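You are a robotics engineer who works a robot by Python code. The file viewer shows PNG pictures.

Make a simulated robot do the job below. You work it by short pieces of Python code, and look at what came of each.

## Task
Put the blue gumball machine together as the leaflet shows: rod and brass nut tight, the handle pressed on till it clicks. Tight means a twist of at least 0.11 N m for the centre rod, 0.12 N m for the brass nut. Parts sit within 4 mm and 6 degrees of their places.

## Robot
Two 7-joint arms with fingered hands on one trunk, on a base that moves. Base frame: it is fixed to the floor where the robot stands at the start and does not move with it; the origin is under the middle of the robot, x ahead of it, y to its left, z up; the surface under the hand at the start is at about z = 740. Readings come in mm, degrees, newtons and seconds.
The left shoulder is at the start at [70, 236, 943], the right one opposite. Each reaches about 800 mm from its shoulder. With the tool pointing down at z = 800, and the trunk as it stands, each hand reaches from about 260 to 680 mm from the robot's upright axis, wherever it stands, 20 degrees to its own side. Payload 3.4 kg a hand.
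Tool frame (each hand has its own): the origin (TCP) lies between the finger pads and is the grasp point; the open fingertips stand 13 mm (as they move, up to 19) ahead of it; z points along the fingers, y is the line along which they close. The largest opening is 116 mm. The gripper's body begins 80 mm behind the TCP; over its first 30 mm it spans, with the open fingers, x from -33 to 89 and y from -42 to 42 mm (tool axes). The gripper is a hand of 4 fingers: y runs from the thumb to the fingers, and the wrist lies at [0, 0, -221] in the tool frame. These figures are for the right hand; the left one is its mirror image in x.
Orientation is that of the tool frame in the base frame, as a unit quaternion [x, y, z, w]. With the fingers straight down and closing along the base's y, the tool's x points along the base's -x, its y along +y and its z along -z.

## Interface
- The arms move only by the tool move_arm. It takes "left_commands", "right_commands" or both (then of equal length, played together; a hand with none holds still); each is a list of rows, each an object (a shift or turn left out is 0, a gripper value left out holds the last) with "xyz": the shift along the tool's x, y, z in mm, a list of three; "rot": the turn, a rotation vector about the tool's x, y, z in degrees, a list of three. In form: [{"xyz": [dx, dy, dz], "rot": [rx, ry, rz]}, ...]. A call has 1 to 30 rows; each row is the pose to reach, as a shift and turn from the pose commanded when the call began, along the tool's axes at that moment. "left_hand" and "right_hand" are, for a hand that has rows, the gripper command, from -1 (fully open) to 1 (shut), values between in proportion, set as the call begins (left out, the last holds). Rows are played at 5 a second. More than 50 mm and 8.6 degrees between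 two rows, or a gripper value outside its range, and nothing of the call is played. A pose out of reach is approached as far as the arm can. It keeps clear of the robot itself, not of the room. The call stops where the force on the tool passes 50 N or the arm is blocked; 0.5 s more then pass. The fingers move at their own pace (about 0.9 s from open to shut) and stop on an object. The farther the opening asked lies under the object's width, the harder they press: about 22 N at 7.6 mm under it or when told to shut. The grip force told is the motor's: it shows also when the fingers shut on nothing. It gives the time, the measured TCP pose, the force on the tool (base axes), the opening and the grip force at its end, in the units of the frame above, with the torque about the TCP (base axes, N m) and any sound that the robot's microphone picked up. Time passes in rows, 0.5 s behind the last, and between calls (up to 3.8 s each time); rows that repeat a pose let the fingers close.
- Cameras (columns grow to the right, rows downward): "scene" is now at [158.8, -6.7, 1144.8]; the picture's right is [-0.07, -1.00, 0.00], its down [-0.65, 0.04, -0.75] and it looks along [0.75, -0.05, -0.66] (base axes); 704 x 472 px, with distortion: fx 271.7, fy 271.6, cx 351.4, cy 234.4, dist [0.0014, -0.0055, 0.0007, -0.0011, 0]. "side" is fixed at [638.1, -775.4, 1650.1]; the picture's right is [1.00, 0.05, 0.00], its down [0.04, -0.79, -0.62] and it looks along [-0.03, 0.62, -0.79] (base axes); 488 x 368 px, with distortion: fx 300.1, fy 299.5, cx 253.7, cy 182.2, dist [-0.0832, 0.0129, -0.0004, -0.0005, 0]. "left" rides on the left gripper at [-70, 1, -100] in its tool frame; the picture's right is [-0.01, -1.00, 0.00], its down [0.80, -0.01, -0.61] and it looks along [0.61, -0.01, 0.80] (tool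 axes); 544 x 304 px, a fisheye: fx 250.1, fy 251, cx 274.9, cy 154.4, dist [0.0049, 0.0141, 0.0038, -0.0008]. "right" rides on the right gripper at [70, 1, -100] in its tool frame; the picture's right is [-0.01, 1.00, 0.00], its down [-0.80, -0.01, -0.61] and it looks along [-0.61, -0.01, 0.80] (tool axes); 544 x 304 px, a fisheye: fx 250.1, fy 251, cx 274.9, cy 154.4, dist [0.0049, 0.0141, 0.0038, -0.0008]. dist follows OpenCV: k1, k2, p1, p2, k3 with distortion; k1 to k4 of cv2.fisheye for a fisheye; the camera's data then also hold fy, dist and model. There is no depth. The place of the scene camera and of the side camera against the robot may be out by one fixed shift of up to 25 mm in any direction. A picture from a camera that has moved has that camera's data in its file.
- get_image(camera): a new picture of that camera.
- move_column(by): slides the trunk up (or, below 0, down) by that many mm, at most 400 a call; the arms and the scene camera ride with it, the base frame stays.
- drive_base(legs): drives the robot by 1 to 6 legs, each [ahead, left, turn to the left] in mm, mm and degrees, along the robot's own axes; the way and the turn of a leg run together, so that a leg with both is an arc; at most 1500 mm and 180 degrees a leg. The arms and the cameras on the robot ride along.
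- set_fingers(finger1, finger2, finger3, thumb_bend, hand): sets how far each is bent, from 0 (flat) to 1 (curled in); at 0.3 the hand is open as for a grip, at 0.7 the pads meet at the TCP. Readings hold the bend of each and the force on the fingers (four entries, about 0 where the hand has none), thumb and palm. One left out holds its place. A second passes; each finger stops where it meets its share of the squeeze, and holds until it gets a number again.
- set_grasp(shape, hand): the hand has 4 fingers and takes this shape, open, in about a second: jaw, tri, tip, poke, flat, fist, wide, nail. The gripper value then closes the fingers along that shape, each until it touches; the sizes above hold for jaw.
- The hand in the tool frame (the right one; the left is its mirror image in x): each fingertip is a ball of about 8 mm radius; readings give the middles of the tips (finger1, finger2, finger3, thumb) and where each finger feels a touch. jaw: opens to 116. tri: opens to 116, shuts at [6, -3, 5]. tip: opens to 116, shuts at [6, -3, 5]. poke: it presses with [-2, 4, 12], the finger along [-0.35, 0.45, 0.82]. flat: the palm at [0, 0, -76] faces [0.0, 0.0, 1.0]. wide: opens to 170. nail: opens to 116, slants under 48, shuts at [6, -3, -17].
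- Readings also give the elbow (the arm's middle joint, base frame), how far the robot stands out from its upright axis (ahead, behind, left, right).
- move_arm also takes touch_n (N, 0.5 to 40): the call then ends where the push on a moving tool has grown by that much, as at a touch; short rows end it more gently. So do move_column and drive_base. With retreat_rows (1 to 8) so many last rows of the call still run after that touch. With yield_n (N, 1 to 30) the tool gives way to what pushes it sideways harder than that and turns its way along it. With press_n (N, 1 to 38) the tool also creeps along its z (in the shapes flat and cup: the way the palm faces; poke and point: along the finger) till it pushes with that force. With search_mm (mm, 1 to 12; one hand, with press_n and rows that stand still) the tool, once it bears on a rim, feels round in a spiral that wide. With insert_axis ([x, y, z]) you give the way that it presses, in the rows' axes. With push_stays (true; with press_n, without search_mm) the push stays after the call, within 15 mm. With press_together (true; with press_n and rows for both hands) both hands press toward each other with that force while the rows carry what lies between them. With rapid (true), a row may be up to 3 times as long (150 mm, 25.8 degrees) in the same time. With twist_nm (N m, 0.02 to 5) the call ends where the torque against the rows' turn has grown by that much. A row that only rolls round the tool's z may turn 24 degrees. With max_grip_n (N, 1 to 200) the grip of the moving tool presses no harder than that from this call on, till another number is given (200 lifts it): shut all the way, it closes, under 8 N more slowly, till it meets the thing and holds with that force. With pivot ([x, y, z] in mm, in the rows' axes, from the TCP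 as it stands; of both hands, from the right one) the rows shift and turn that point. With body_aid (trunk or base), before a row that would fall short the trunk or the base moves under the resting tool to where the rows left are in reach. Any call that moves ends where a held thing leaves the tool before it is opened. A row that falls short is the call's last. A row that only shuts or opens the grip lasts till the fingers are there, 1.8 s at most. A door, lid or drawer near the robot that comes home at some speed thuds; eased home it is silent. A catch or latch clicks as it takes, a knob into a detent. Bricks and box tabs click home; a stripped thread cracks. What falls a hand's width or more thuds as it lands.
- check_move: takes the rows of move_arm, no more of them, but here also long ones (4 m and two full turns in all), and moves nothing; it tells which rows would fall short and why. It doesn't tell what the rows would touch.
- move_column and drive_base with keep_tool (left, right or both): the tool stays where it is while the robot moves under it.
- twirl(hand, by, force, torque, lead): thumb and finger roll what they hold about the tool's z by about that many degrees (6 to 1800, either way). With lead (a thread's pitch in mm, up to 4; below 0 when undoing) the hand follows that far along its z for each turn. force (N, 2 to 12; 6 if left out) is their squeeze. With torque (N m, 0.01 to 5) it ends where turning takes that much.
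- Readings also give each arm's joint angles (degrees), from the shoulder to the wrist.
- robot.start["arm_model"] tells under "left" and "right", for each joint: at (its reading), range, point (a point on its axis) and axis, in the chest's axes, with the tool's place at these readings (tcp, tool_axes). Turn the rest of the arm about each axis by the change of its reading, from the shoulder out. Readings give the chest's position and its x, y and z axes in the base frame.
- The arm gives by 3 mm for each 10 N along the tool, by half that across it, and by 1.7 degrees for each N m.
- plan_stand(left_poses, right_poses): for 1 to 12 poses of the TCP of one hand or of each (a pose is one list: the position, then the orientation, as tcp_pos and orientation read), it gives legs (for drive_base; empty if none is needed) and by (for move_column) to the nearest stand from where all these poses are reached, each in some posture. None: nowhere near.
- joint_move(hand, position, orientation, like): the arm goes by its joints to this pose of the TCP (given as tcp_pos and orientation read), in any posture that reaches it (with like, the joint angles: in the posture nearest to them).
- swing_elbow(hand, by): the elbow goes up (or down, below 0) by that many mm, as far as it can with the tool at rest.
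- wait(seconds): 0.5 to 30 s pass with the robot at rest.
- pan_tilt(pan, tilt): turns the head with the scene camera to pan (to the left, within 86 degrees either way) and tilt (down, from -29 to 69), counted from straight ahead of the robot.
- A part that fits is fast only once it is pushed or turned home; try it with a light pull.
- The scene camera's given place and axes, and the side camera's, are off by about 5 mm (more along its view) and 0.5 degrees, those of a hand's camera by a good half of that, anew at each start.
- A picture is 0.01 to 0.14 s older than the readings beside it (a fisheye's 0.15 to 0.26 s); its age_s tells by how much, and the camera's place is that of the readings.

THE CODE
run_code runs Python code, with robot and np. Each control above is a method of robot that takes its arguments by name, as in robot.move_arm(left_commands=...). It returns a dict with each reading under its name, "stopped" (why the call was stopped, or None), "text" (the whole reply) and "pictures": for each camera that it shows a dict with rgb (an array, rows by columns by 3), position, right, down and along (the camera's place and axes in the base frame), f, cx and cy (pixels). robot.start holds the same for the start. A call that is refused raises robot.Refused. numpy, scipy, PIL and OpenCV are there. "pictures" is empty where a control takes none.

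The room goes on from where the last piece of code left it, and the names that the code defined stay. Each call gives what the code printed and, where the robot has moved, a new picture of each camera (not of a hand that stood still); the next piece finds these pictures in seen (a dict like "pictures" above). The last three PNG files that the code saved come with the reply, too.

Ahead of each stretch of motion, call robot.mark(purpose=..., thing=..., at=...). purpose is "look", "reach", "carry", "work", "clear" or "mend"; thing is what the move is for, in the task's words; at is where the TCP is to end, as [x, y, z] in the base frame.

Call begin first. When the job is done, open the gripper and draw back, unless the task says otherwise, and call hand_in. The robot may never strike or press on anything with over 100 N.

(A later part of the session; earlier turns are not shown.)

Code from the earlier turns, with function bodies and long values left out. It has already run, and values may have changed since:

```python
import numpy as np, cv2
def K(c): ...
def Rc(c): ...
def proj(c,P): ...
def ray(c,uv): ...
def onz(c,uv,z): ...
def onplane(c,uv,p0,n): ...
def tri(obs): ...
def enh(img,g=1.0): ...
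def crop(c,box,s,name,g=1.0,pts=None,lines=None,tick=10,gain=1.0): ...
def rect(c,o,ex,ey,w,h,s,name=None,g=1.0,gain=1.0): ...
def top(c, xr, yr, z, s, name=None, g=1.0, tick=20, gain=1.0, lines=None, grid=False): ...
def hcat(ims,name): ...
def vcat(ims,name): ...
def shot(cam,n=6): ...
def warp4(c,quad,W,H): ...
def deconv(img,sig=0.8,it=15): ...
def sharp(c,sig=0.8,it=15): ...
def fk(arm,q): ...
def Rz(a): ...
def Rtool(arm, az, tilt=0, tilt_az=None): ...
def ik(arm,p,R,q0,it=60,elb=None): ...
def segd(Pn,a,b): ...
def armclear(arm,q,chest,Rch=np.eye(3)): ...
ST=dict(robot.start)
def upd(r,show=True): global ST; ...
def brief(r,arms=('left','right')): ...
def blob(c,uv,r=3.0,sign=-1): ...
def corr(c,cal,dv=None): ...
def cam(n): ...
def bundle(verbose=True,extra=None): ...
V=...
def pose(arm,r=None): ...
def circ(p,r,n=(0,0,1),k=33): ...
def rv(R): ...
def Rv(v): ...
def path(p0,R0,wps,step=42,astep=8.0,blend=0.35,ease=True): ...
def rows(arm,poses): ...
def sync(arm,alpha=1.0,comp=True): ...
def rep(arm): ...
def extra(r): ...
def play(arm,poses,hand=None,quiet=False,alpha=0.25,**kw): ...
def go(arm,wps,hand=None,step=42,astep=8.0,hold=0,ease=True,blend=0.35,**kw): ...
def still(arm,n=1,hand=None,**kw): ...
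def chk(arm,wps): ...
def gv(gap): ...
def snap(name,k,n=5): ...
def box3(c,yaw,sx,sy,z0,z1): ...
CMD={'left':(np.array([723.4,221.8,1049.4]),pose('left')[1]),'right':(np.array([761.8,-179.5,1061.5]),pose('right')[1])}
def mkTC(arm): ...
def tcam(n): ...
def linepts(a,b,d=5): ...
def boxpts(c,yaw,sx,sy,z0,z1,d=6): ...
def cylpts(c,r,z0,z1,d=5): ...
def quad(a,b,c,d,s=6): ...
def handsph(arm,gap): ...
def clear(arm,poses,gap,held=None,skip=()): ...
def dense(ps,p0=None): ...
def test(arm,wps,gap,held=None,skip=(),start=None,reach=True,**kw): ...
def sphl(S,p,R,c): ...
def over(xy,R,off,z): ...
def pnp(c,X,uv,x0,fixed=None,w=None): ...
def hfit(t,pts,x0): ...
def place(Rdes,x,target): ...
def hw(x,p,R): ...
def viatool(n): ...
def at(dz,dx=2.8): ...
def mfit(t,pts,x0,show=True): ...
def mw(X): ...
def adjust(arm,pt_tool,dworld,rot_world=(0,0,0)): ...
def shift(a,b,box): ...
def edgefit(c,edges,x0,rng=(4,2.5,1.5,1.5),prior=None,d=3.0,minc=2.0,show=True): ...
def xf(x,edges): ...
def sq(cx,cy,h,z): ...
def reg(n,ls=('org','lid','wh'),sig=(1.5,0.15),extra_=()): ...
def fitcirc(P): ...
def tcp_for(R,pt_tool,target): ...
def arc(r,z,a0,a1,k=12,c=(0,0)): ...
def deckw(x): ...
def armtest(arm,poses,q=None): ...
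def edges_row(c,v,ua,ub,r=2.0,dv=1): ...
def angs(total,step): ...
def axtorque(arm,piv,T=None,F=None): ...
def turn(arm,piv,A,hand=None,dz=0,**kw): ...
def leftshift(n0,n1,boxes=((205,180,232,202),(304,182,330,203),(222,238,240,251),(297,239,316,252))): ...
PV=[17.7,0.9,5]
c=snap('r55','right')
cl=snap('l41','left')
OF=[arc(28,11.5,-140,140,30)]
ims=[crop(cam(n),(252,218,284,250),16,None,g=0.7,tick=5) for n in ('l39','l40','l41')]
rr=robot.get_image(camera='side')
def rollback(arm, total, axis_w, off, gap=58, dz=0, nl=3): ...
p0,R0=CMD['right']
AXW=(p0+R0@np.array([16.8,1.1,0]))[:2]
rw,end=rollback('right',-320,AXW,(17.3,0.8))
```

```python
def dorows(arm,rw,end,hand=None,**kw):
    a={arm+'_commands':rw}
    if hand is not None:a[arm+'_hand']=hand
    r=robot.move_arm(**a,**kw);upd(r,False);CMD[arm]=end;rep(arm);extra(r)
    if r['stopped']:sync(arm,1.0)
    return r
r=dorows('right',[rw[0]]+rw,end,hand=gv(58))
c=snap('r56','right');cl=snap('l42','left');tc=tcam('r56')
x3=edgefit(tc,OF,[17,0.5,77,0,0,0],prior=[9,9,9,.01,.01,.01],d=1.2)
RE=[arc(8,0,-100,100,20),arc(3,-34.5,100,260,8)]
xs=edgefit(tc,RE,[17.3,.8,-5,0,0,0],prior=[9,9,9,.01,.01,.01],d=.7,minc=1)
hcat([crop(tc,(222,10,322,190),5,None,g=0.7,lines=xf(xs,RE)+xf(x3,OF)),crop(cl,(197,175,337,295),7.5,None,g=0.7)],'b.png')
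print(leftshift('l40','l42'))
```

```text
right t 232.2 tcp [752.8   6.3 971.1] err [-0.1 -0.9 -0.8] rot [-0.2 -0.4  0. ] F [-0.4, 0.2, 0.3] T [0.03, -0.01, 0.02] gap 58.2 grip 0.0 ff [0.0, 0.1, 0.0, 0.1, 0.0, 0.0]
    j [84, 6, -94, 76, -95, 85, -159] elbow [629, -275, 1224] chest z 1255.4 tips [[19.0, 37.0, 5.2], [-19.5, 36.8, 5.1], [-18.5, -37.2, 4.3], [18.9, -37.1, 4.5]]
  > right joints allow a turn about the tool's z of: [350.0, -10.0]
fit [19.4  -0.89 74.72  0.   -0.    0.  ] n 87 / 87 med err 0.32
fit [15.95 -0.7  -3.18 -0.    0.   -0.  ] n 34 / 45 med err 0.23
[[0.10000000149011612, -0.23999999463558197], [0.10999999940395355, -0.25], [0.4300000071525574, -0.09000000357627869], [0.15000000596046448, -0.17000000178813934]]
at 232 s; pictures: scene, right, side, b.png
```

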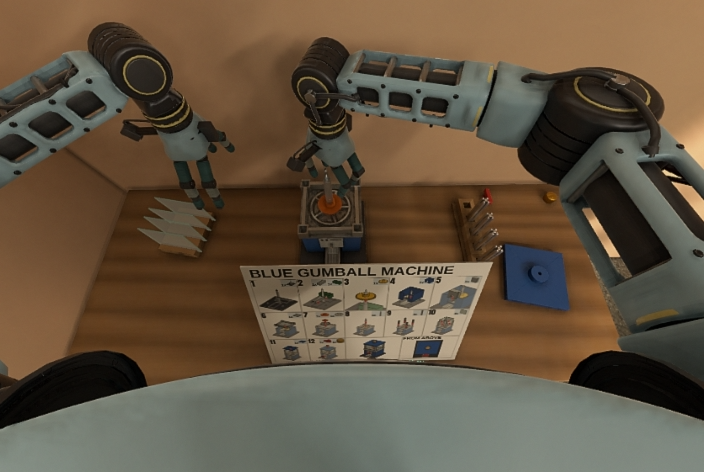

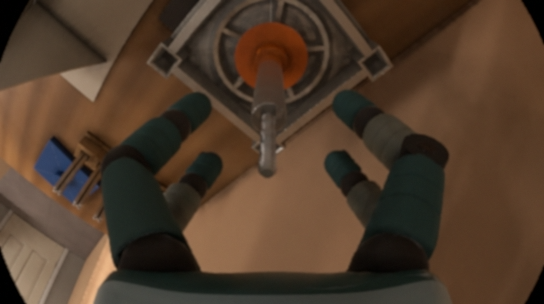

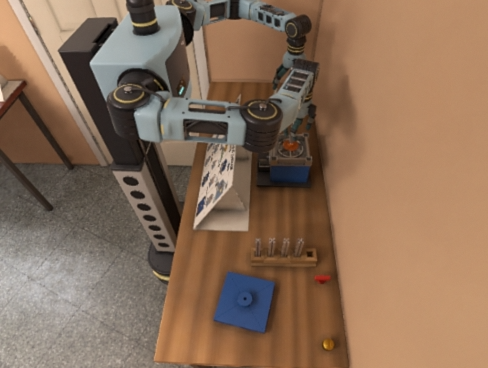

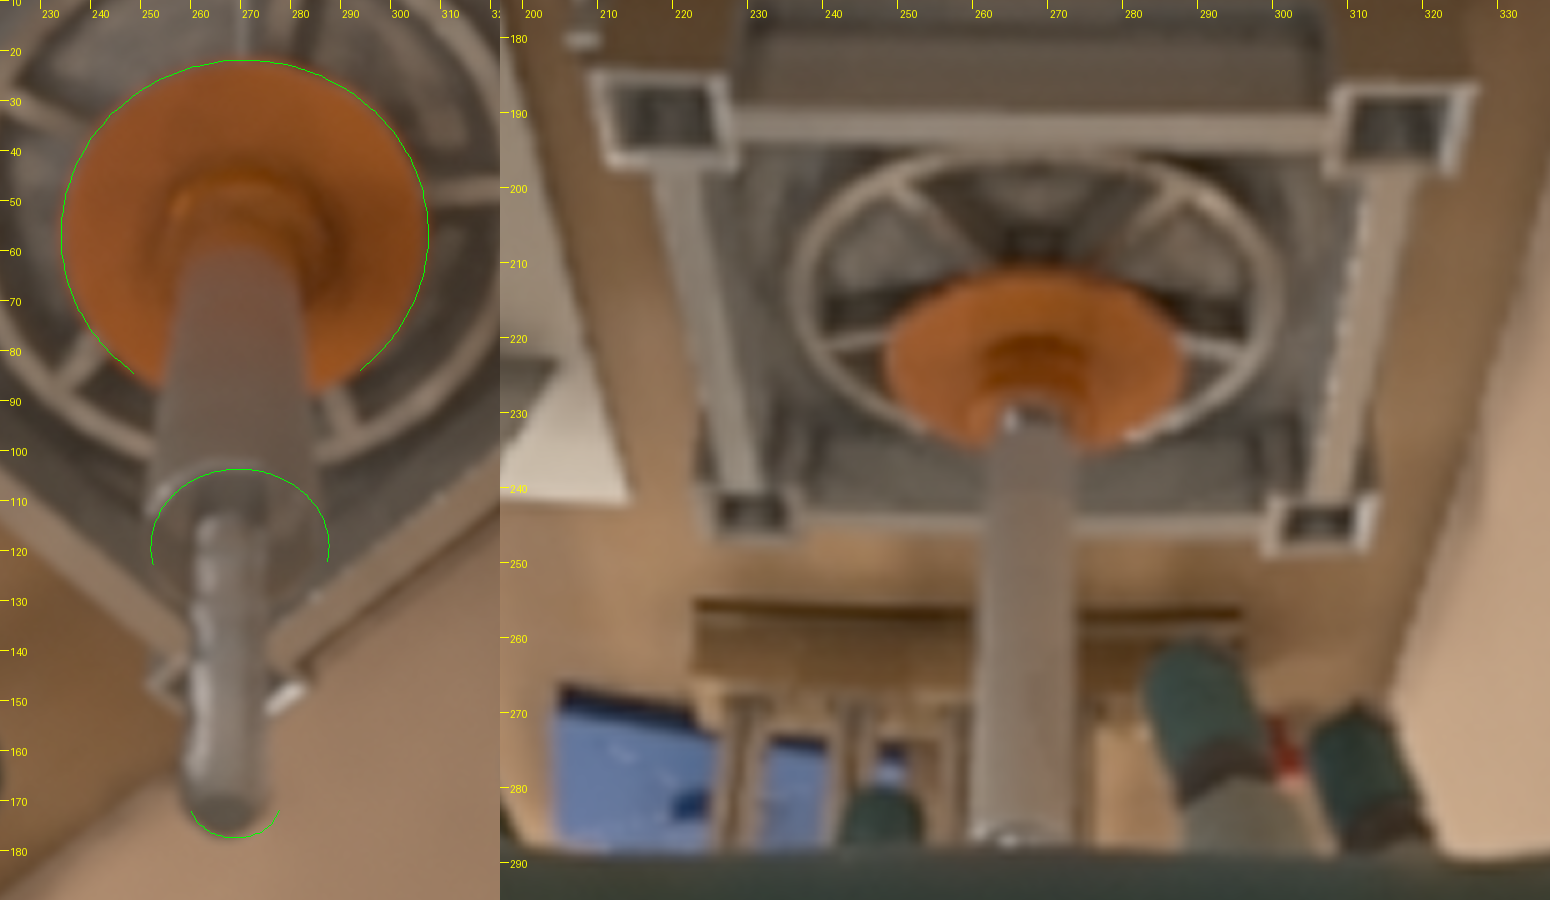

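```python
p0,R0=CMD['right']
pn=p0+R0@np.array([0.7,-2.2,0])
play('right',[(pn,R0)]*7,hand=1.0,max_grip_n=12)
c=snap('r57','right');tc=tcam('r57')
x3=edgefit(tc,OF,[18,0.5,76,0,0,0],prior=[9,9,.5,.01,.01,.01],d=1.2)
crop(tc,(222,10,322,190),5,'b.png',g=0.7,lines=[circ([18,0.8,-5.5],8),circ([18,0.8,-40],3)])
```

```text
right t 234.1 tcp [752.5   6.  972. ] err [1.5 0.  0.1] rot [-0.3 -0.3  0. ] F [0.0, 0.1, 0.9] T [0.01, 0.01, 0.02] gap 6.0 grip 0.0 ff [1.7, 0.0, 0.0, 0.1, 2.5, 0.1]
    j [84, 6, -93, 77, -95, 85, -158] elbow [626, -274, 1227] chest z 1255.4 tips [[19.5, 15.6, 4.4], [-18.8, 11.2, 4.5], [-18.9, -10.5, 5.0], [18.7, -12.9, 4.2]]
  > left_mean force: [0.01, 0.02, 0.0]
  > right_mean force: [-0.14, -0.1, 0.01]
  > right_touch: [[19.2, 9.9, 4.8], -, -, [17.8, -6.5, 5.9]]
  > right joints allow a turn about the tool's z of: [350.0, -10.0]
fit [19.44  2.47 76.01  0.   -0.    0.  ] n 87 / 87 med err 0.26
at 234 s; pictures: scene, right, side, b.png
```

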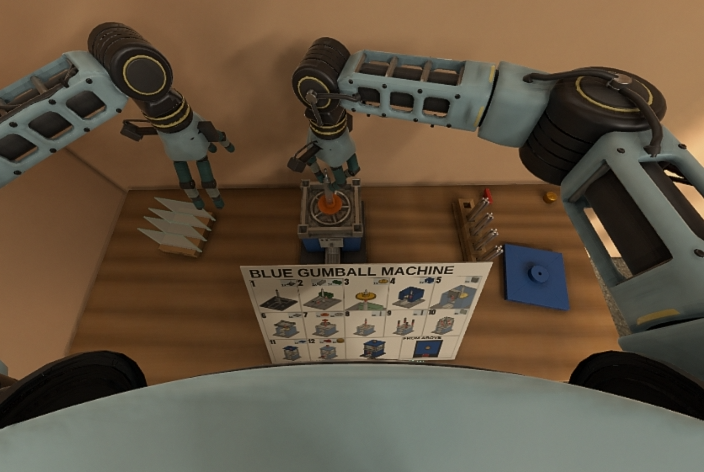

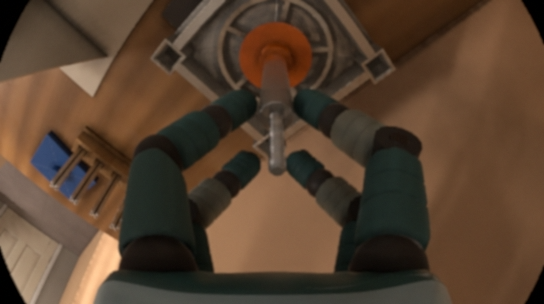

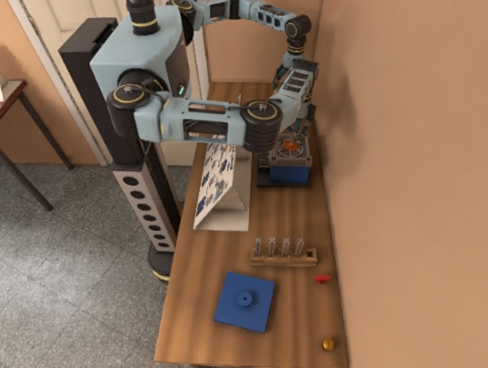

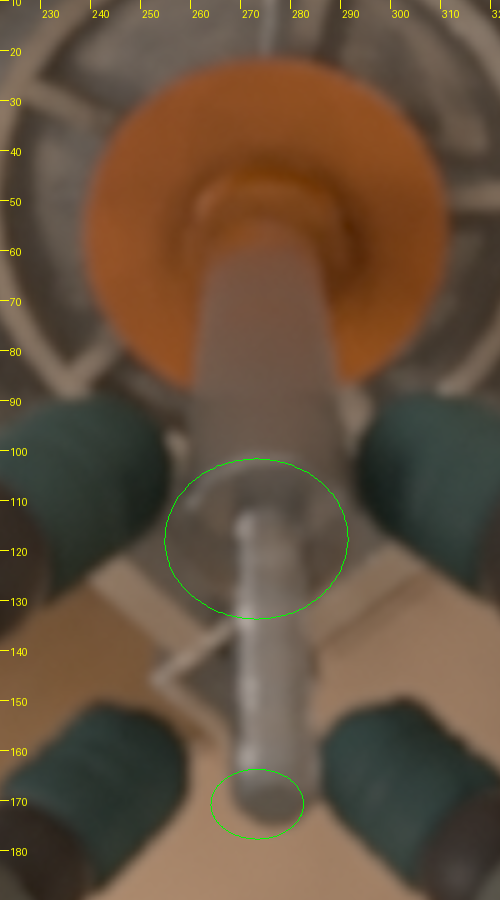

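```python
PV=[18.5,1.6,5]
r=turn('right',PV,[0.01,0.02]+angs(170,8.4),press_n=3,twist_nm=0.16)
c=snap('r58','right');cl=snap('l43','left');tc=tcam('r58')
x3=edgefit(tc,OF,[18,0.5,76,0,0,0],prior=[9,9,9,.01,.01,.01],d=1.2)
hcat([crop(tc,(222,10,322,190),5,None,g=0.7,lines=[circ([18,0.8,-5.5],8),circ([18,0.8,-40],3)]),crop(cl,(247,213,289,255),16,None,g=0.7,tick=5)],'b.png')
print(leftshift('l40','l43'))
```

```text
right t 239.4 tcp [723.4  29.5 970.8] err [ 0.4 -0.2 -1.2] rot [-0.5 -0.1  0.1] F [1.8, 1.7, 3.1] T [-0.01, -0.04, 0.08] gap 4.1 grip 12.0 ff [12.2, 0.0, 0.0, 0.0, 14.7, 0.1]
    j [80, 3, -89, 80, -100, 89, 17] elbow [627, -260, 1209] chest z 1255.6 tips [[18.5, 14.7, 4.9], [-18.7, 4.7, 4.3], [-19.3, -6.6, 4.1], [18.8, -11.5, 5.0]]
  > right_touch: [[19.7, 9.9, 5.9], -, -, [18.1, -5.7, 4.3]]
  > right joints allow a turn about the tool's z of: [160.0, -180.0]
pivot at [738.7  18.9 965.9] j7 moved 175 axis torque 0.035
fit [18.98  0.7  75.58 -0.   -0.   -0.  ] n 87 / 87 med err 0.27
[[-0.05000000074505806, -0.07000000029802322], [-0.05000000074505806, 0.07000000029802322], [0.1899999976158142, 0.17000000178813934], [0.0, 0.03999999910593033]]
at 239 s; pictures: scene, right, side, b.png
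```

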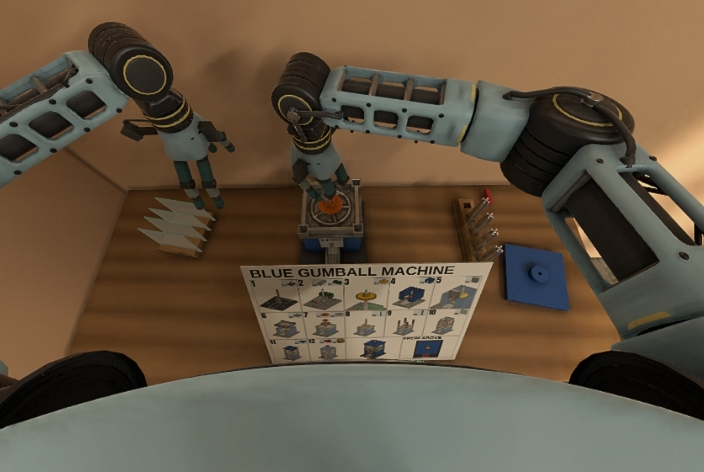

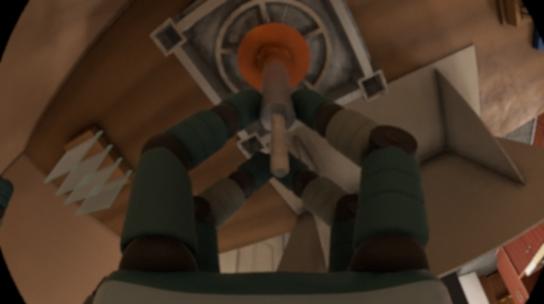

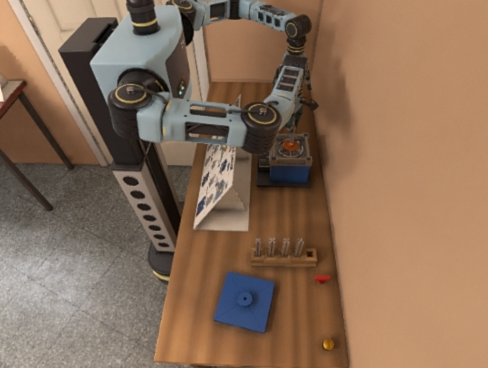

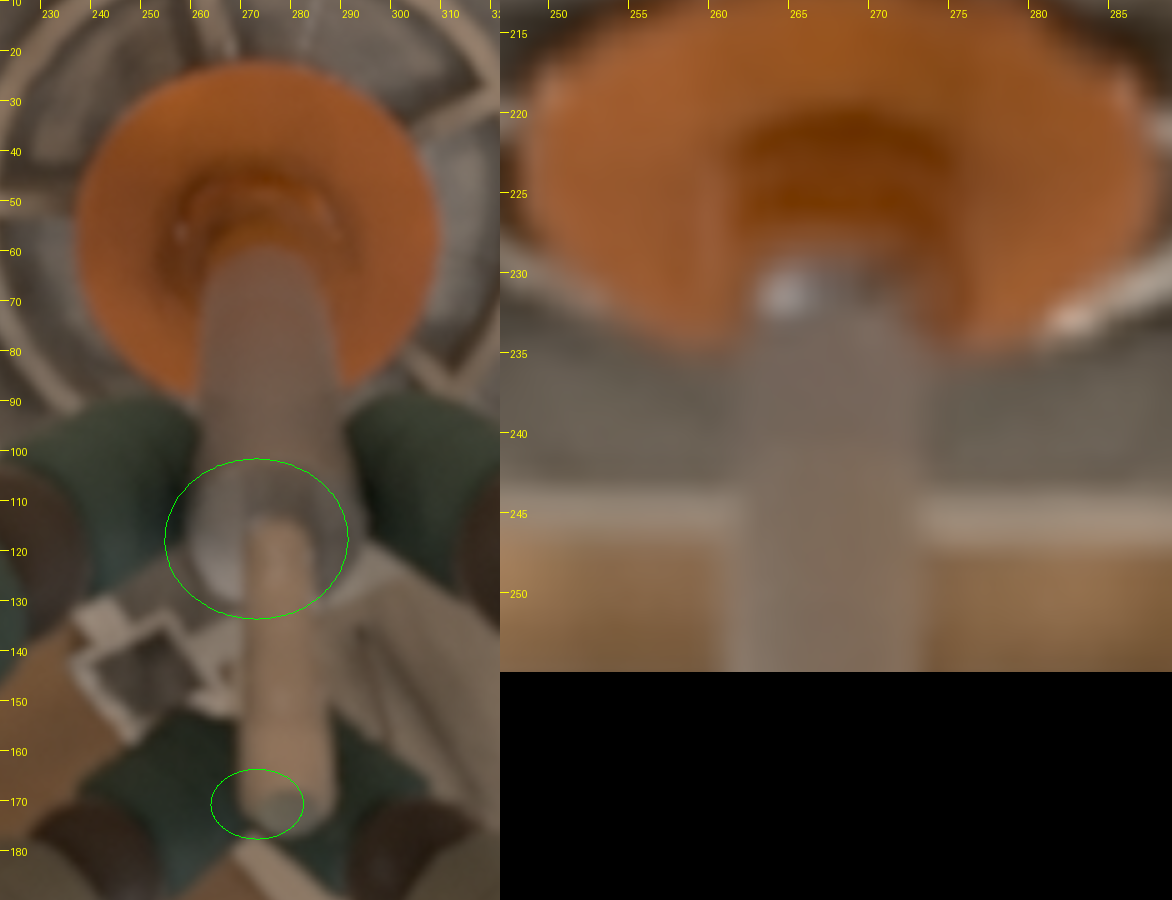

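```python
PV=[18.0,2.0,5]
r=turn('right',PV,angs(152,8.4),press_n=3,twist_nm=0.13)
c=snap('r59','right');cl=snap('l44','left');tc=tcam('r59')
x3=edgefit(tc,OF,[18,0.5,76,0,0,0],prior=[9,9,9,.01,.01,.01],d=1.2)
hcat([crop(tc,(222,10,322,190),5,None,g=0.7,lines=[circ([18,0.8,-5.5],8),circ([18,0.8,-40],3)]),crop(cl,(247,213,289,255),16,None,g=0.7,tick=5)],'b.png')
print(leftshift('l40','l44'))
```

```text
right t 243.8 tcp [756.9  15.5 970.9] err [ 1.2 -0.5  0.9] rot [ 0.1 -0.1 -0.3] F [3.7, 1.2, 2.5] T [0.01, 0.01, -0.02] gap 3.9 grip 11.5 ff [13.4, 0.0, 0.1, 0.0, 12.8, 0.1]
    j [74, 3, -81, 74, -108, 93, 162] elbow [619, -258, 1186] chest z 1254.3 tips [[18.5, 14.7, 4.9], [-18.7, 4.7, 4.3], [-19.3, -6.6, 4.1], [18.8, -11.5, 5.0]]
  > right_touch: [[19.1, 10.0, 4.8], -, -, [18.3, -6.1, 5.1]]
  > right joints allow a turn about the tool's z of: [10.0, -330.0]
pivot at [739.   18.1 965.9] j7 moved 145 axis torque 0.011
fit [18.41  2.84 74.35 -0.    0.    0.  ] n 87 / 87 med err 0.2
[[-0.14000000059604645, -0.25], [-0.07000000029802322, -0.1899999976158142], [-0.029999999329447746, -0.07999999821186066], [-0.03999999910593033, -0.05999999865889549]]
at 244 s; pictures: scene, right, side, b.png
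```

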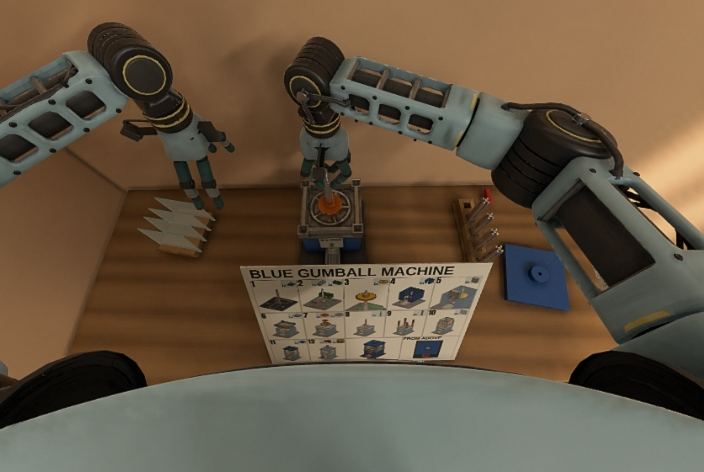

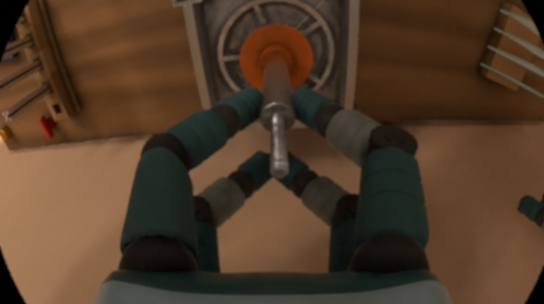

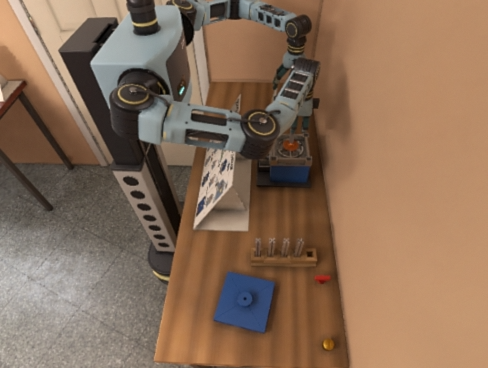

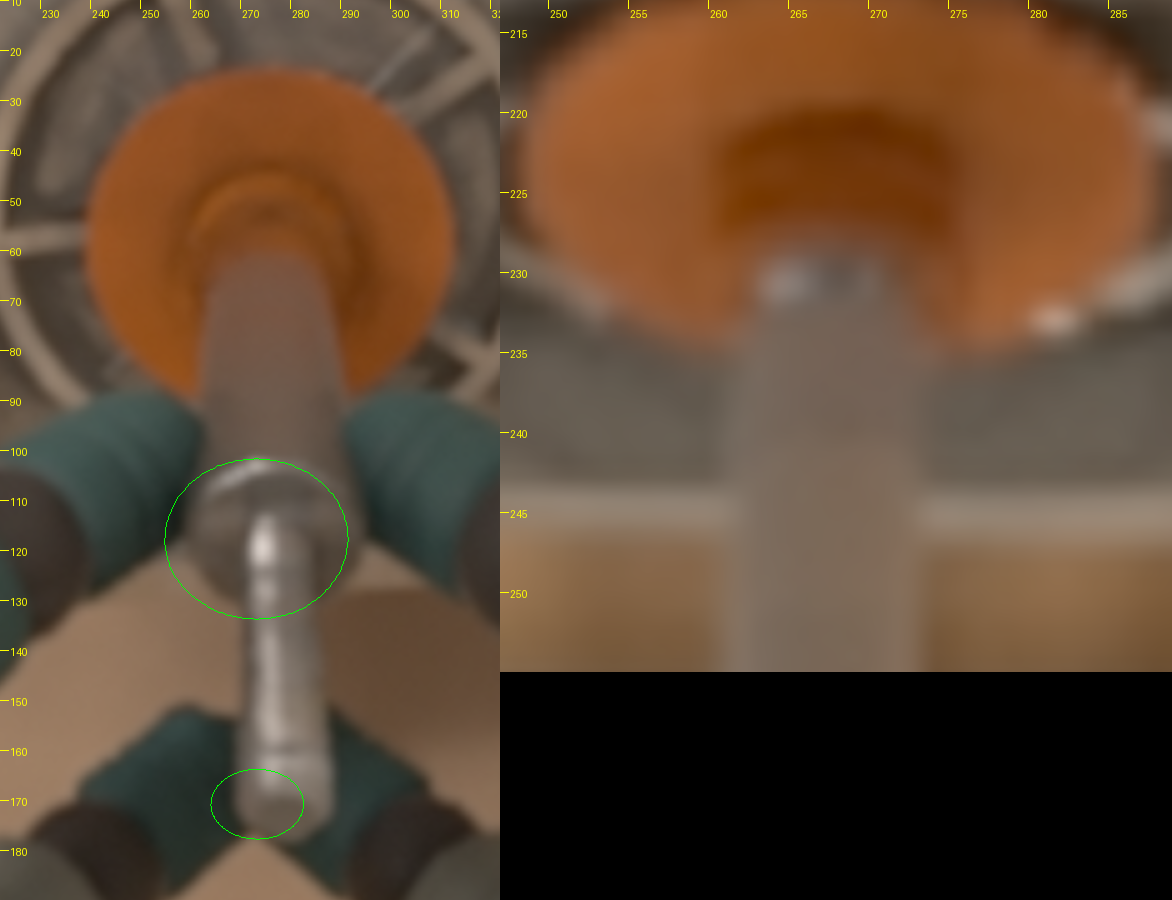

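```python
def rodtool(n,zt):
    tc=tcam(n)
    x3=edgefit(tc,OF,[18,0.5,zt,0,0,0],prior=[9,9,.6,.01,.01,.01],d=1.2,rng=(6,4,2.5,1.5))
    return x3
p0,R0=CMD['right']
rw,end=rollback('right',-318,(739.0,18.5),(18.0,1.0),dz=0)
r=dorows('right',[rw[0]]+rw,end,hand=gv(58))
c=snap('r60','right');tc=tcam('r60')
x3=rodtool('r60',74.5)
crop(tc,(222,10,322,190),5,'b.png',g=0.7,lines=[circ([18,0.8,-5.5],8),circ([18,0.8,-40],3)]+xf(x3,OF))
```

```text
right t 249.9 tcp [751.2   5.3 969.8] err [-0.   0.  -0.3] rot [ 0.2 -0.2  0.1] F [1.0, 0.1, -0.1] T [-0.03, -0.03, 0.0] gap 58.2 grip 0.0 ff [0.0, 0.1, 0.1, 0.1, 0.0, 0.1]
    j [84, 6, -95, 77, -94, 84, -154] elbow [627, -270, 1226] chest z 1256.3 tips [[19.2, 37.4, 4.5], [-18.6, 36.5, 4.7], [-19.1, -37.0, 4.7], [18.8, -36.5, 4.1]]
  > right joints allow a turn about the tool's z of: [330.0, -10.0]
fit [18.    0.32 72.92  0.   -0.   -0.  ] n 87 / 87 med err 0.24
at 250 s; pictures: scene, right, side, b.png
```

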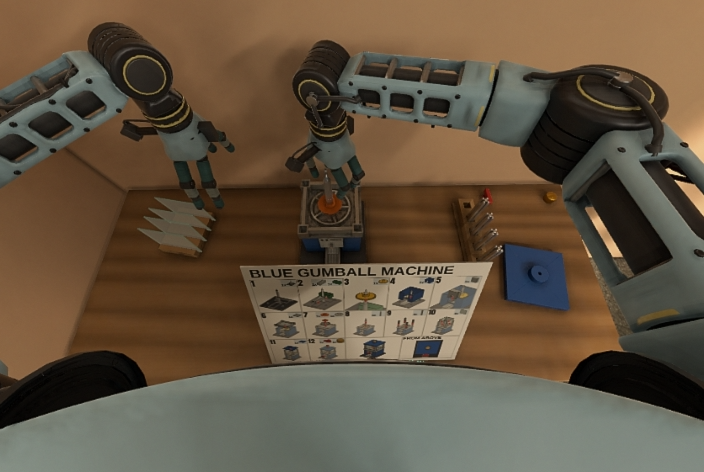

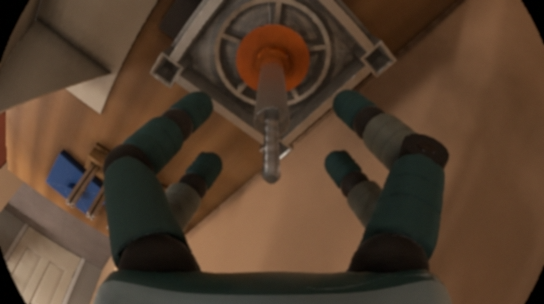

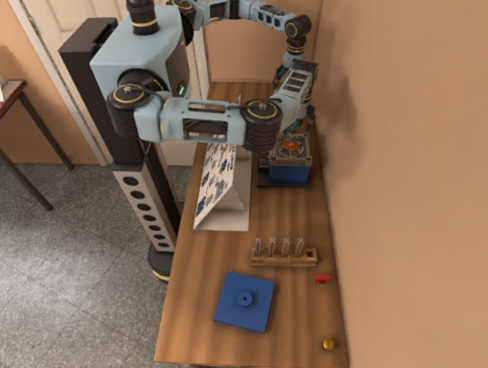

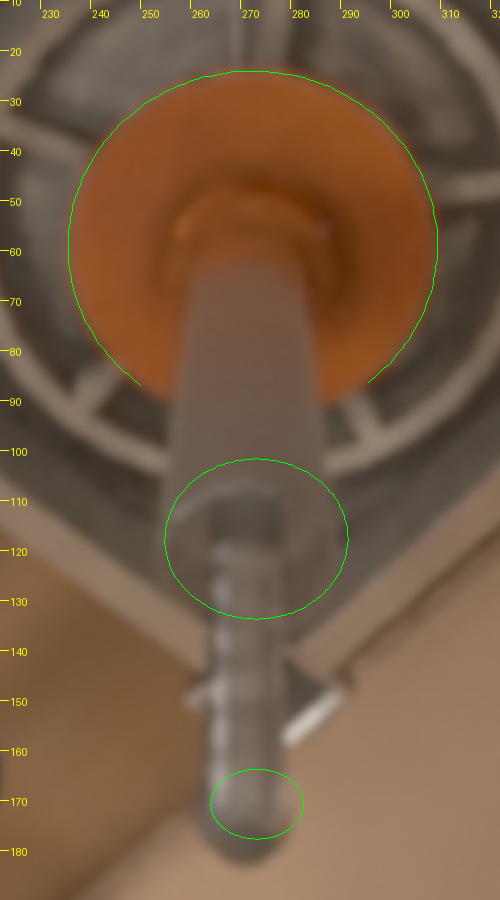

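```python
p0,R0=CMD['right']
pn=p0+R0@np.array([-0.9,-1.0,0])
play('right',[(pn,R0)]*8,hand=1.0,max_grip_n=12)
PV=[18.1,1.3,5]
r=turn('right',PV,angs(165,8.4),press_n=3,twist_nm=0.15)
if not r['stopped'] and abs(axtorque('right',PV))<0.08 and np.hypot(*ST['right_ft_force'][:2])<5:
    r=turn('right',PV,angs(152,8.4),press_n=3,twist_nm=0.13)
c=snap('r61','right');cl=snap('l45','left');tc=tcam('r61')
x3=edgefit(tc,OF,[18,0.5,73,0,0,0],prior=[9,9,9,.01,.01,.01],d=1.2)
hcat([crop(tc,(222,10,322,190),5,None,g=0.7,lines=[circ([18,0.8,-5.5],8),circ([18,0.8,-40],3)]),crop(cl,(247,213,289,255),16,None,g=0.7,tick=5)],'b.png')
print(leftshift('l40','l45'))
```

```text
right t 252.1 tcp [752.3   3.4 968.6] err [ 1.1 -0.5 -1.6] rot [ 0.2 -0.1  0.1] F [-1.7, -1.1, 0.0] T [-0.01, 0.04, 0.01] gap 5.5 grip 6.1 ff [0.5, 0.1, 0.1, 0.1, 1.0, 0.0]
    j [84, 6, -95, 77, -94, 84, -154] elbow [627, -270, 1226] chest z 1256.3 tips [[18.6, 17.4, 6.0], [-18.1, 6.8, 4.6], [-18.8, -8.2, 4.8], [19.6, -13.0, 4.8]]
  > left_mean force: [-0.08, 0.05, -0.01]
  > right_mean force: [-0.01, -0.17, 0.01]
  > right_touch: [[18.3, 9.9, 5.3], -, -, [19.5, -6.3, 5.3]]
  > right joints allow a turn about the tool's z of: [330.0, -10.0]
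right t 256.8 tcp [723.1  28.1 966.2] err [-1.1  0.9 -3.4] rot [ 0.1 -0.1  0.3] F [0.1, 3.5, 3.4] T [-0.05, -0.05, 0.11] gap 5.6 grip 12.3 ff [11.5, 0.0, 0.0, 0.1, 15.0, 0.1]
    j [80, 4, -91, 80, -100, 87, 16] elbow [624, -261, 1210] chest z 1256.7 tips [[18.9, 14.2, 5.1], [-19.2, 5.7, 4.4], [-19.3, -4.8, 4.2], [18.1, -11.6, 4.0]]
  > right_touch: [[17.7, 8.8, 5.4], -, -, [19.3, -6.6, 3.9]]
  > right joints allow a turn about the tool's z of: [160.0, -180.0]
pivot at [738.4  18.3 961.3] j7 moved 170 axis torque 0.056
right t 261.2 tcp [755.8  17.4 966.9] err [-0.6  1.2  1.6] rot [ 0.1  0.1 -0.5] F [1.6, 1.5, 2.3] T [0.03, 0.05, -0.01] gap 5.7 grip 12.5 ff [13.6, 0.0, 0.1, 0.0, 12.3, 0.1]
    j [76, 3, -84, 73, -106, 91, 161] elbow [619, -259, 1191] chest z 1256.0 tips [[19.0, 15.2, 5.1], [-19.2, 5.7, 4.4], [-19.3, -4.8, 4.2], [18.0, -11.0, 3.6]]
  > right_touch: [[18.1, 10.5, 5.2], -, -, [19.8, -6.3, 4.6]]
  > right joints allow a turn about the tool's z of: [10.0, -330.0]
pivot at [737.7  19.1 961.9] j7 moved 145 axis torque 0.02
fit [18.38  2.52 70.72 -0.    0.   -0.  ] n 87 / 87 med err 0.2
[[0.28999999165534973, -0.23000000417232513], [0.27000001072883606, -0.23999999463558197], [0.4399999976158142, -0.009999999776482582], [0.23999999463558197, -0.18000000715255737]]
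at 261 s; pictures: scene, right, side, b.png
```

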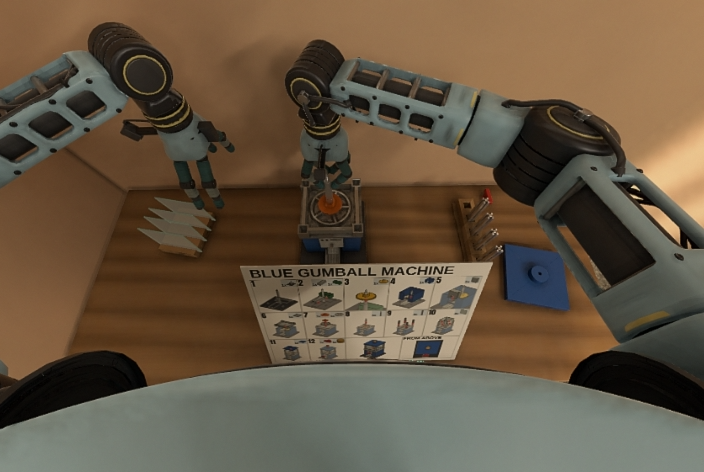

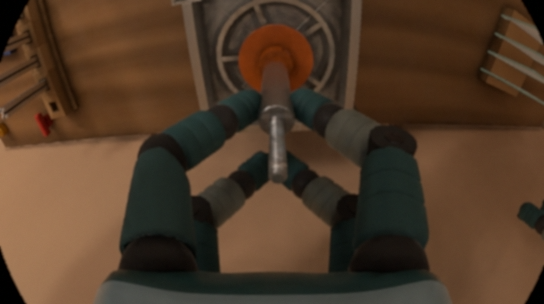

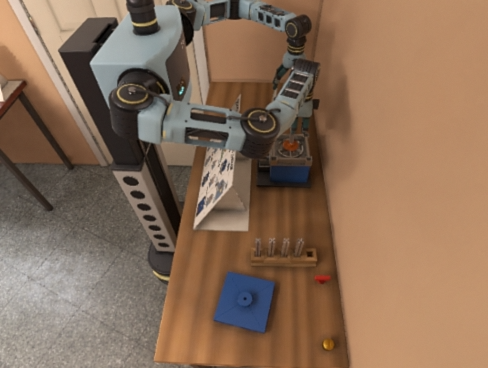

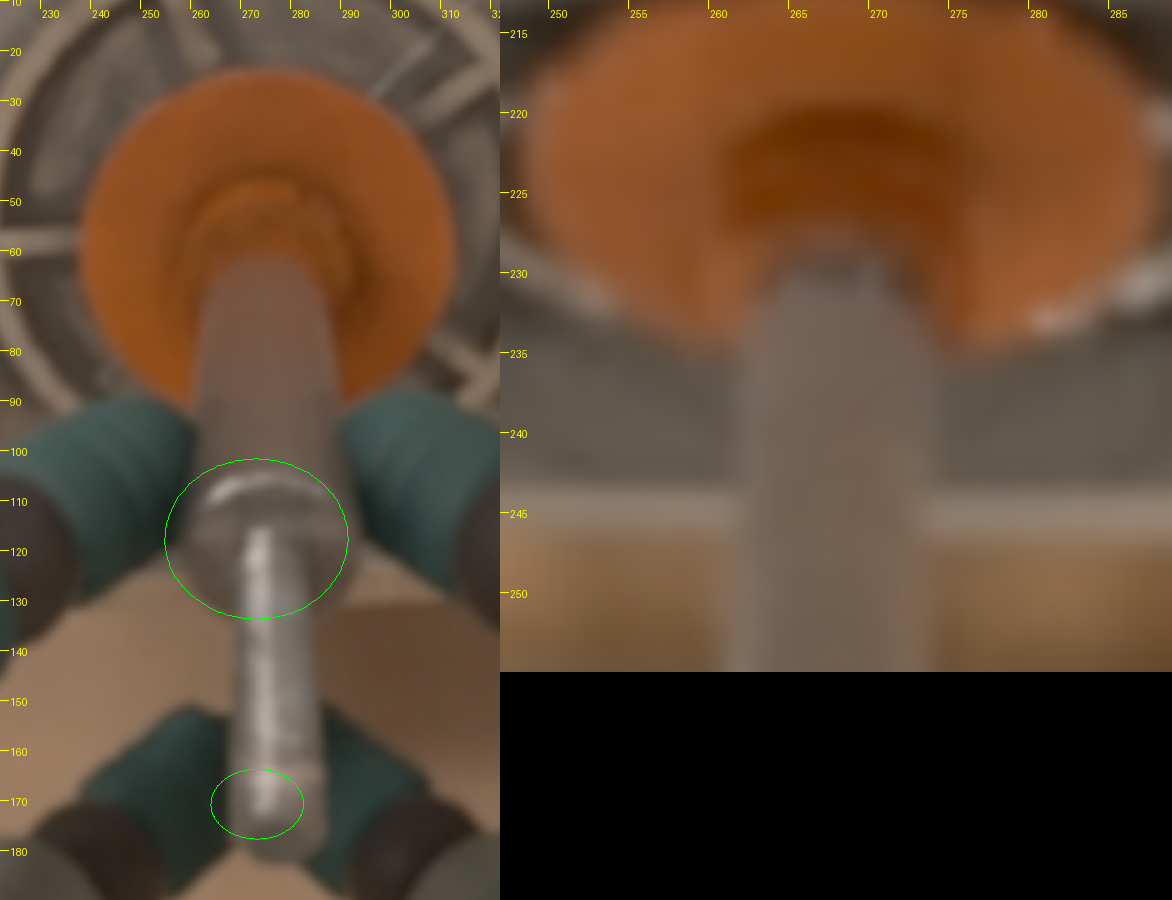

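```python
def restroke(n,axw,zt,back=-318,dz=1.5,grip=12):
    rw,end=rollback('right',back,axw,(18.0,1.0),dz=dz)
    r=dorows('right',[rw[0]]+rw,end,hand=gv(58))
    snap(n,'right');x3=rodtool(n,zt)
    d=np.array([x3[0]-0.8-18.1,x3[1]-0.45-1.0,0]);print('corr',d)
    assert np.linalg.norm(d)<4
    p0,R0=CMD['right']
    play('right',[(p0+R0@(d*0.85),R0)]*8,hand=1.0,max_grip_n=grip)
restroke('r62',(738.6,18.6),72)
PV=[18.1,1.3,5]
r=turn('right',PV,[0.01]+angs(165,8.4),press_n=3,twist_nm=0.15)
if not r['stopped'] and abs(axtorque('right',PV))<0.08 and np.hypot(*ST['right_ft_force'][:2])<5:
    r=turn('right',PV,angs(152,8.4),press_n=3,twist_nm=0.13)
c=snap('r63','right');cl=snap('l46','left');tc=tcam('r63')
x3=edgefit(tc,OF,[18,0.5,71,0,0,0],prior=[9,9,9,.01,.01,.01],d=1.2)
hcat([crop(tc,(222,10,322,190),5,None,g=0.7,lines=[circ([18,0.8,-5.5],8),circ([18,0.8,-40],3)]),crop(cl,(247,213,289,255),16,None,g=0.7,tick=5)],'b.png')
print(leftshift('l40','l46'))
```

```text
right t 266.6 tcp [752.3   3.9 966. ] err [ 1.3 -1.6 -1.7] rot [-0.2 -0.   0.7] F [-0.8, -0.1, 0.3] T [0.02, -0.01, -0.01] gap 57.5 grip 0.0 ff [0.0, 0.0, 0.0, 0.0, 0.0, 0.0]
    j [85, 6, -95, 77, -94, 83, -156] elbow [628, -275, 1228] chest z 1256.0 tips [[18.4, 37.4, 4.9], [-19.1, 37.3, 5.3], [-18.6, -37.0, 3.6], [17.8, -37.3, 4.2]]
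  > right joints allow a turn about the tool's z of: [330.0, -10.0]
fit [21.    0.6  70.58  0.   -0.   -0.  ] n 87 / 87 med err 0.26
corr [ 2.1  -0.85  0.  ]
right t 268.7 tcp [750.6   4.9 967.5] err [ 1.4 -1.3 -0.2] rot [-0.1 -0.1  0.2] F [0.2, -0.3, 0.5] T [-0.01, 0.0, 0.01] gap 10.9 grip 0.1 ff [0.1, 0.0, 0.0, 0.0, 0.2, 0.1]
    j [85, 6, -95, 77, -94, 83, -155] elbow [628, -274, 1227] chest z 1256.0 tips [[19.6, 17.0, 5.2], [-19.7, 10.9, 4.8], [-18.7, -12.6, 4.6], [18.8, -13.7, 4.4]]
  > left_mean force: [0.05, 0.07, 0.08]
  > right_mean force: [0.18, 0.14, 0.12]
  > right joints allow a turn about the tool's z of: [330.0, -10.0]
right t 273.6 tcp [723.6  29.4 964.8] err [ 1.7  0.5 -2.7] rot [-0.   0.   0.6] F [0.5, 1.9, 2.4] T [0.0, -0.05, 0.08] gap 8.4 grip 12.7 ff [10.8, 0.0, 0.0, 0.0, 12.8, 0.0]
    j [81, 3, -92, 80, -99, 86, 15] elbow [622, -258, 1213] chest z 1256.0 tips [[18.0, 15.3, 3.7], [-19.2, 4.2, 2.6], [-18.6, -6.7, 3.7], [18.0, -12.0, 3.9]]
  > right_touch: [[18.9, 8.6, 4.2], -, -, [17.5, -6.3, 3.4]]
  > right joints allow a turn about the tool's z of: [160.0, -180.0]
pivot at [739.   19.8 959.8] j7 moved 170 axis torque 0.046
right t 278.0 tcp [757.   17.6 963.3] err [-0.1 -0.8 -0.9] rot [ 0.3  0.1 -0.2] F [0.4, -0.4, 2.2] T [-0.01, 0.04, -0.01] gap 8.5 grip 12.9 ff [11.8, 0.0, 0.0, 0.1, 12.3, 0.1]
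    j [76, 3, -85, 72, -104, 90, 159] elbow [617, -260, 1193] chest z 1256.0 tips [[18.0, 15.3, 3.7], [-19.2, 4.2, 2.6], [-18.6, -6.7, 3.7], [18.0, -12.0, 3.9]]
  > right_touch: [[19.3, 8.7, 3.2], -, -, [18.3, -6.9, 3.5]]
  > right joints allow a turn about the tool's z of: [10.0, -330.0]
pivot at [738.9  18.9 958.3] j7 moved 144 axis torque -0.017
fit [18.36  1.86 68.19 -0.    0.   -0.  ] n 87 / 87 med err 0.19
[[0.27000001072883606, -0.3700000047683716], [0.2800000011920929, -0.33000001311302185], [0.23000000417232513, -0.17000000178813934], [0.1899999976158142, -0.1899999976158142]]
at 278 s; pictures: scene, side, b.png
```

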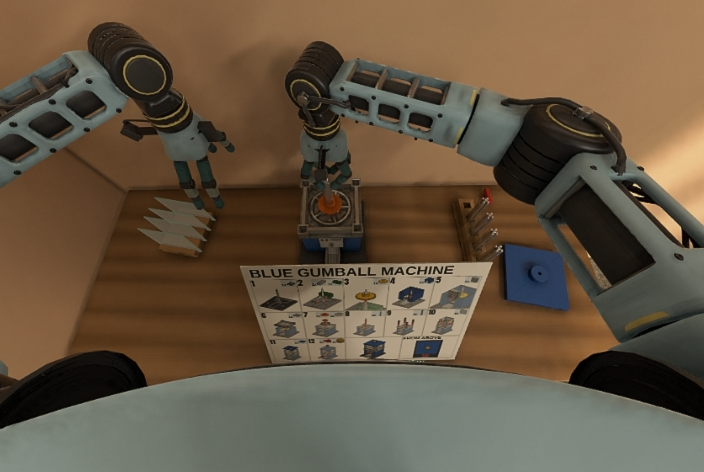

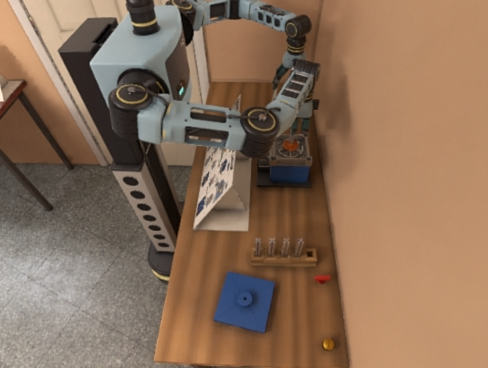

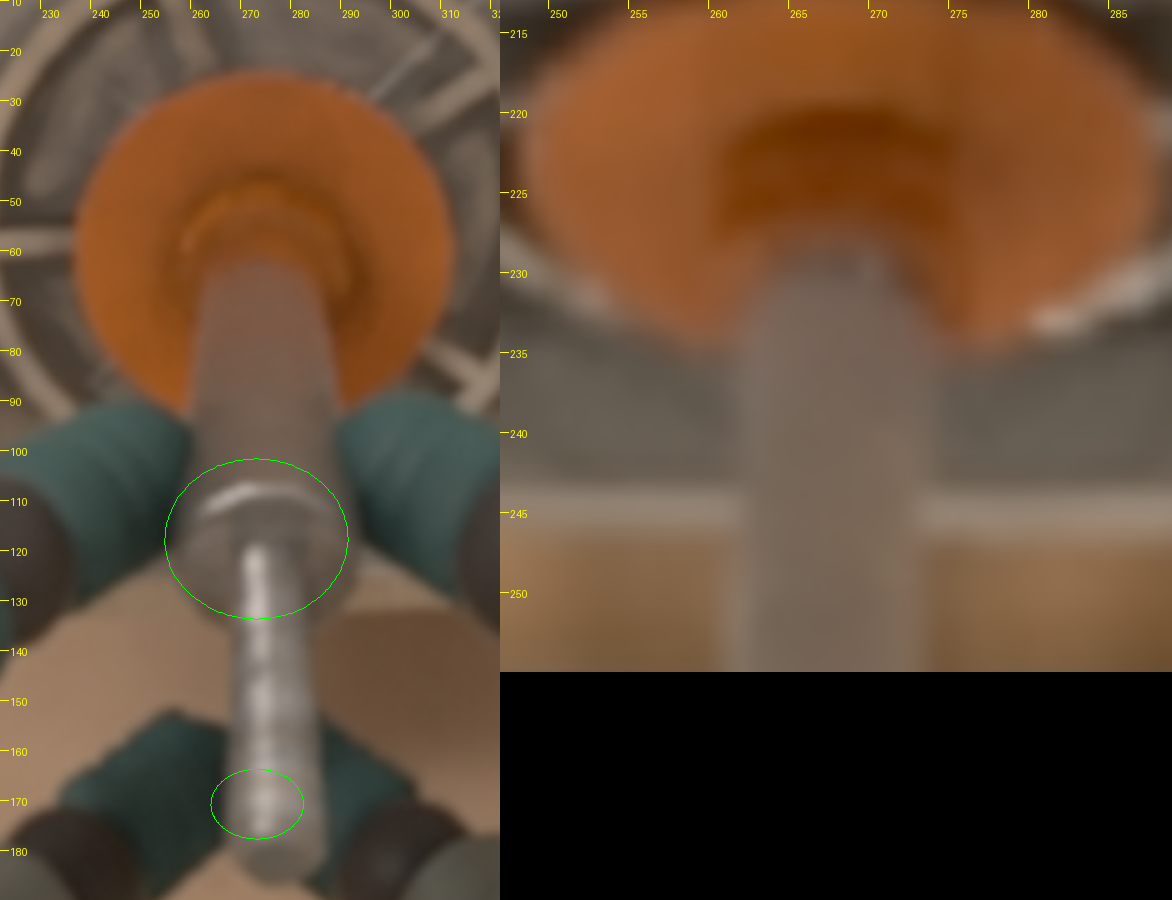

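```python
ims=[]
for n,ox,oz in (('r55',17.5,76.8),('r59',18.4,74.35),('r61',18.4,70.7),('r63',18.36,68.2)):
    tc=tcam(n);g=np.float32(tc['rgb']).mean(2)
    # highlight of the shoulder's near edge
    prof=g[98:114,268:279].mean(1);v=98+np.argmax(prof);w=np.clip(prof-prof.min()-0.5*np.ptp(prof),0,None);v=98+(w*np.arange(16)).sum()/w.sum()
    z=onplane(tc,np.array([[274,v]]),[ox+7.2,0,0],[1,0,0])[0,2]
    print(n,round(v,1),round(z,1),'shoulder above orange top',round(oz-z,1))
for n in ('l40','l41','l44','l45','l46'):
    g=np.float32(V[n][1]['rgb']);print(n,(g[225:236,266:270,0]-g[225:236,266:270,2]).mean(1).round().astype(int).tolist(),g[225:236,266:270].mean((1,2)).round().astype(int).tolist())
```

```text
r55 104.5 -5.4 shoulder above orange top 82.2
r59 103.6 -6.4 shoulder above orange top 80.8
r61 106.1 -8.8 shoulder above orange top 79.5
r63 108.1 -10.5 shoulder above orange top 78.7
l40 [87, 86, 80, 68, 48, 29, 18, 17, 20, 23, 25] [41, 42, 50, 56, 61, 66, 70, 72, 71, 71, 71]
l41 [77, 78, 76, 65, 47, 30, 22, 23, 26, 27, 27] [35, 40, 52, 55, 52, 52, 61, 67, 69, 69, 69]
l44 [81, 78, 70, 56, 38, 24, 20, 24, 28, 30, 30] [39, 40, 47, 53, 58, 63, 67, 67, 67, 67, 68]
l45 [77, 74, 67, 54, 40, 29, 25, 26, 28, 29, 29] [37, 39, 45, 50, 48, 49, 59, 65, 66, 66, 66]
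l46 [81, 78, 69, 57, 42, 33, 30, 31, 32, 32, 31] [38, 42, 48, 53, 53, 57, 64, 67, 68, 69, 68]
at 278 s; pictures: none, as the robot has not moved
```

```python
restroke('r64',(738.6,18.8),70,dz=3)
PV=[18.1,1.3,5]
r=turn('right',PV,[0.01,0.02]+angs(165,8.4),press_n=3,twist_nm=0.15)
if not r['stopped'] and abs(axtorque('right',PV))<0.08 and np.hypot(*ST['right_ft_force'][:2])<5:
    r=turn('right',PV,angs(152,8.4),press_n=3,twist_nm=0.13)
c=snap('r65','right');cl=snap('l47','left');tc=tcam('r65')
x3=edgefit(tc,OF,[18,0.5,69,0,0,0],prior=[9,9,9,.01,.01,.01],d=1.2)
hcat([crop(tc,(222,10,322,190),5,None,g=0.7,lines=[circ([18,0.8,-5.5],8),circ([18,0.8,-40],3)]),crop(cl,(247,213,289,255),16,None,g=0.7,tick=5)],'b.png')
print(leftshift('l40','l47'))
```

```text
right t 283.2 tcp [749.6   5.4 966.8] err [-1.7 -0.6  0.5] rot [-0.2  0.   0.3] F [-0.5, -0.2, 0.0] T [0.0, 0.0, 0.03] gap 57.6 grip 0.1 ff [0.0, 0.0, 0.0, 0.0, 0.1, 0.0]
    j [85, 6, -96, 77, -94, 83, -157] elbow [624, -273, 1229] chest z 1256.0 tips [[19.0, 36.6, 4.3], [-18.6, 37.1, 5.8], [-19.2, -36.8, 4.6], [18.5, -36.3, 4.8]]
  > right joints allow a turn about the tool's z of: [330.0, -10.0]
fit [18.39  1.12 69.98  0.   -0.   -0.  ] n 87 / 87 med err 0.31
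corr [-0.51 -0.33  0.  ]
right t 286.6 tcp [751.8   7.3 964.8] err [ 0.3  1.8 -1.5] rot [-0.4 -0.   0.3] F [-0.4, -0.4, 0.0] T [-0.01, -0.02, -0.01] gap 9.2 grip 11.9 ff [10.0, 0.0, 0.0, 0.0, 10.3, 0.0]
    j [85, 6, -96, 77, -94, 83, -156] elbow [628, -276, 1229] chest z 1256.0 tips [[19.3, 14.9, 4.6], [-19.0, 4.6, 3.2], [-19.2, -4.7, 2.8], [18.8, -12.3, 4.5]]
  > left_mean force: [0.27, -0.13, 0.0]
  > right_mean force: [-0.54, -0.21, -0.09]
  > right_touch: [[18.7, 8.9, 4.4], -, -, [17.9, -7.6, 3.7]]
  > right joints allow a turn about the tool's z of: [330.0, -10.0]
right t 291.7 tcp [723.2  28.7 965.8] err [-0.2  0.4 -0.1] rot [-0.   0.  -0.2] F [2.1, 0.5, 1.0] T [-0.04, -0.02, 0.06] gap 9.5 grip 12.5 ff [10.8, 0.0, 0.1, 0.0, 12.3, 0.0]
    j [81, 4, -92, 80, -98, 86, 14] elbow [625, -260, 1213] chest z 1256.0 tips [[19.3, 14.9, 4.6], [-19.0, 4.6, 3.2], [-19.2, -4.7, 2.8], [18.8, -12.3, 4.5]]
  > right_touch: [[18.0, 8.7, 3.7], -, -, [18.7, -7.0, 3.6]]
  > right joints allow a turn about the tool's z of: [160.0, -180.0]
pivot at [738.7  19.3 960.8] j7 moved 171 axis torque 0.033
right t 296.0 tcp [756.2  18.6 964. ] err [-0.7  0.2 -1.8] rot [-0.1  0.1  0.1] F [0.7, 1.0, 2.0] T [0.0, 0.06, 0.04] gap 9.0 grip 12.4 ff [12.2, 0.1, 0.0, 0.0, 10.8, 0.0]
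    j [77, 3, -86, 72, -104, 90, 158] elbow [622, -259, 1194] chest z 1256.0 tips [[19.6, 14.1, 3.3], [-19.0, 4.6, 3.2], [-19.2, -4.7, 2.8], [18.0, -11.6, 4.7]]
  > right_touch: [[18.2, 9.1, 3.8], -, -, [18.3, -7.4, 4.4]]
  > right joints allow a turn about the tool's z of: [10.0, -330.0]
pivot at [738.1  19.5 959. ] j7 moved 144 axis torque 0.059
fit [17.33  1.83 67.96 -0.    0.   -0.  ] n 87 / 87 med err 0.21
[[0.28999999165534973, -0.2199999988079071], [0.27000001072883606, -0.10999999940395355], [0.2199999988079071, -0.07999999821186066], [0.17000000178813934, -0.15000000596046448]]
at 296 s; pictures: scene, side, b.png
```

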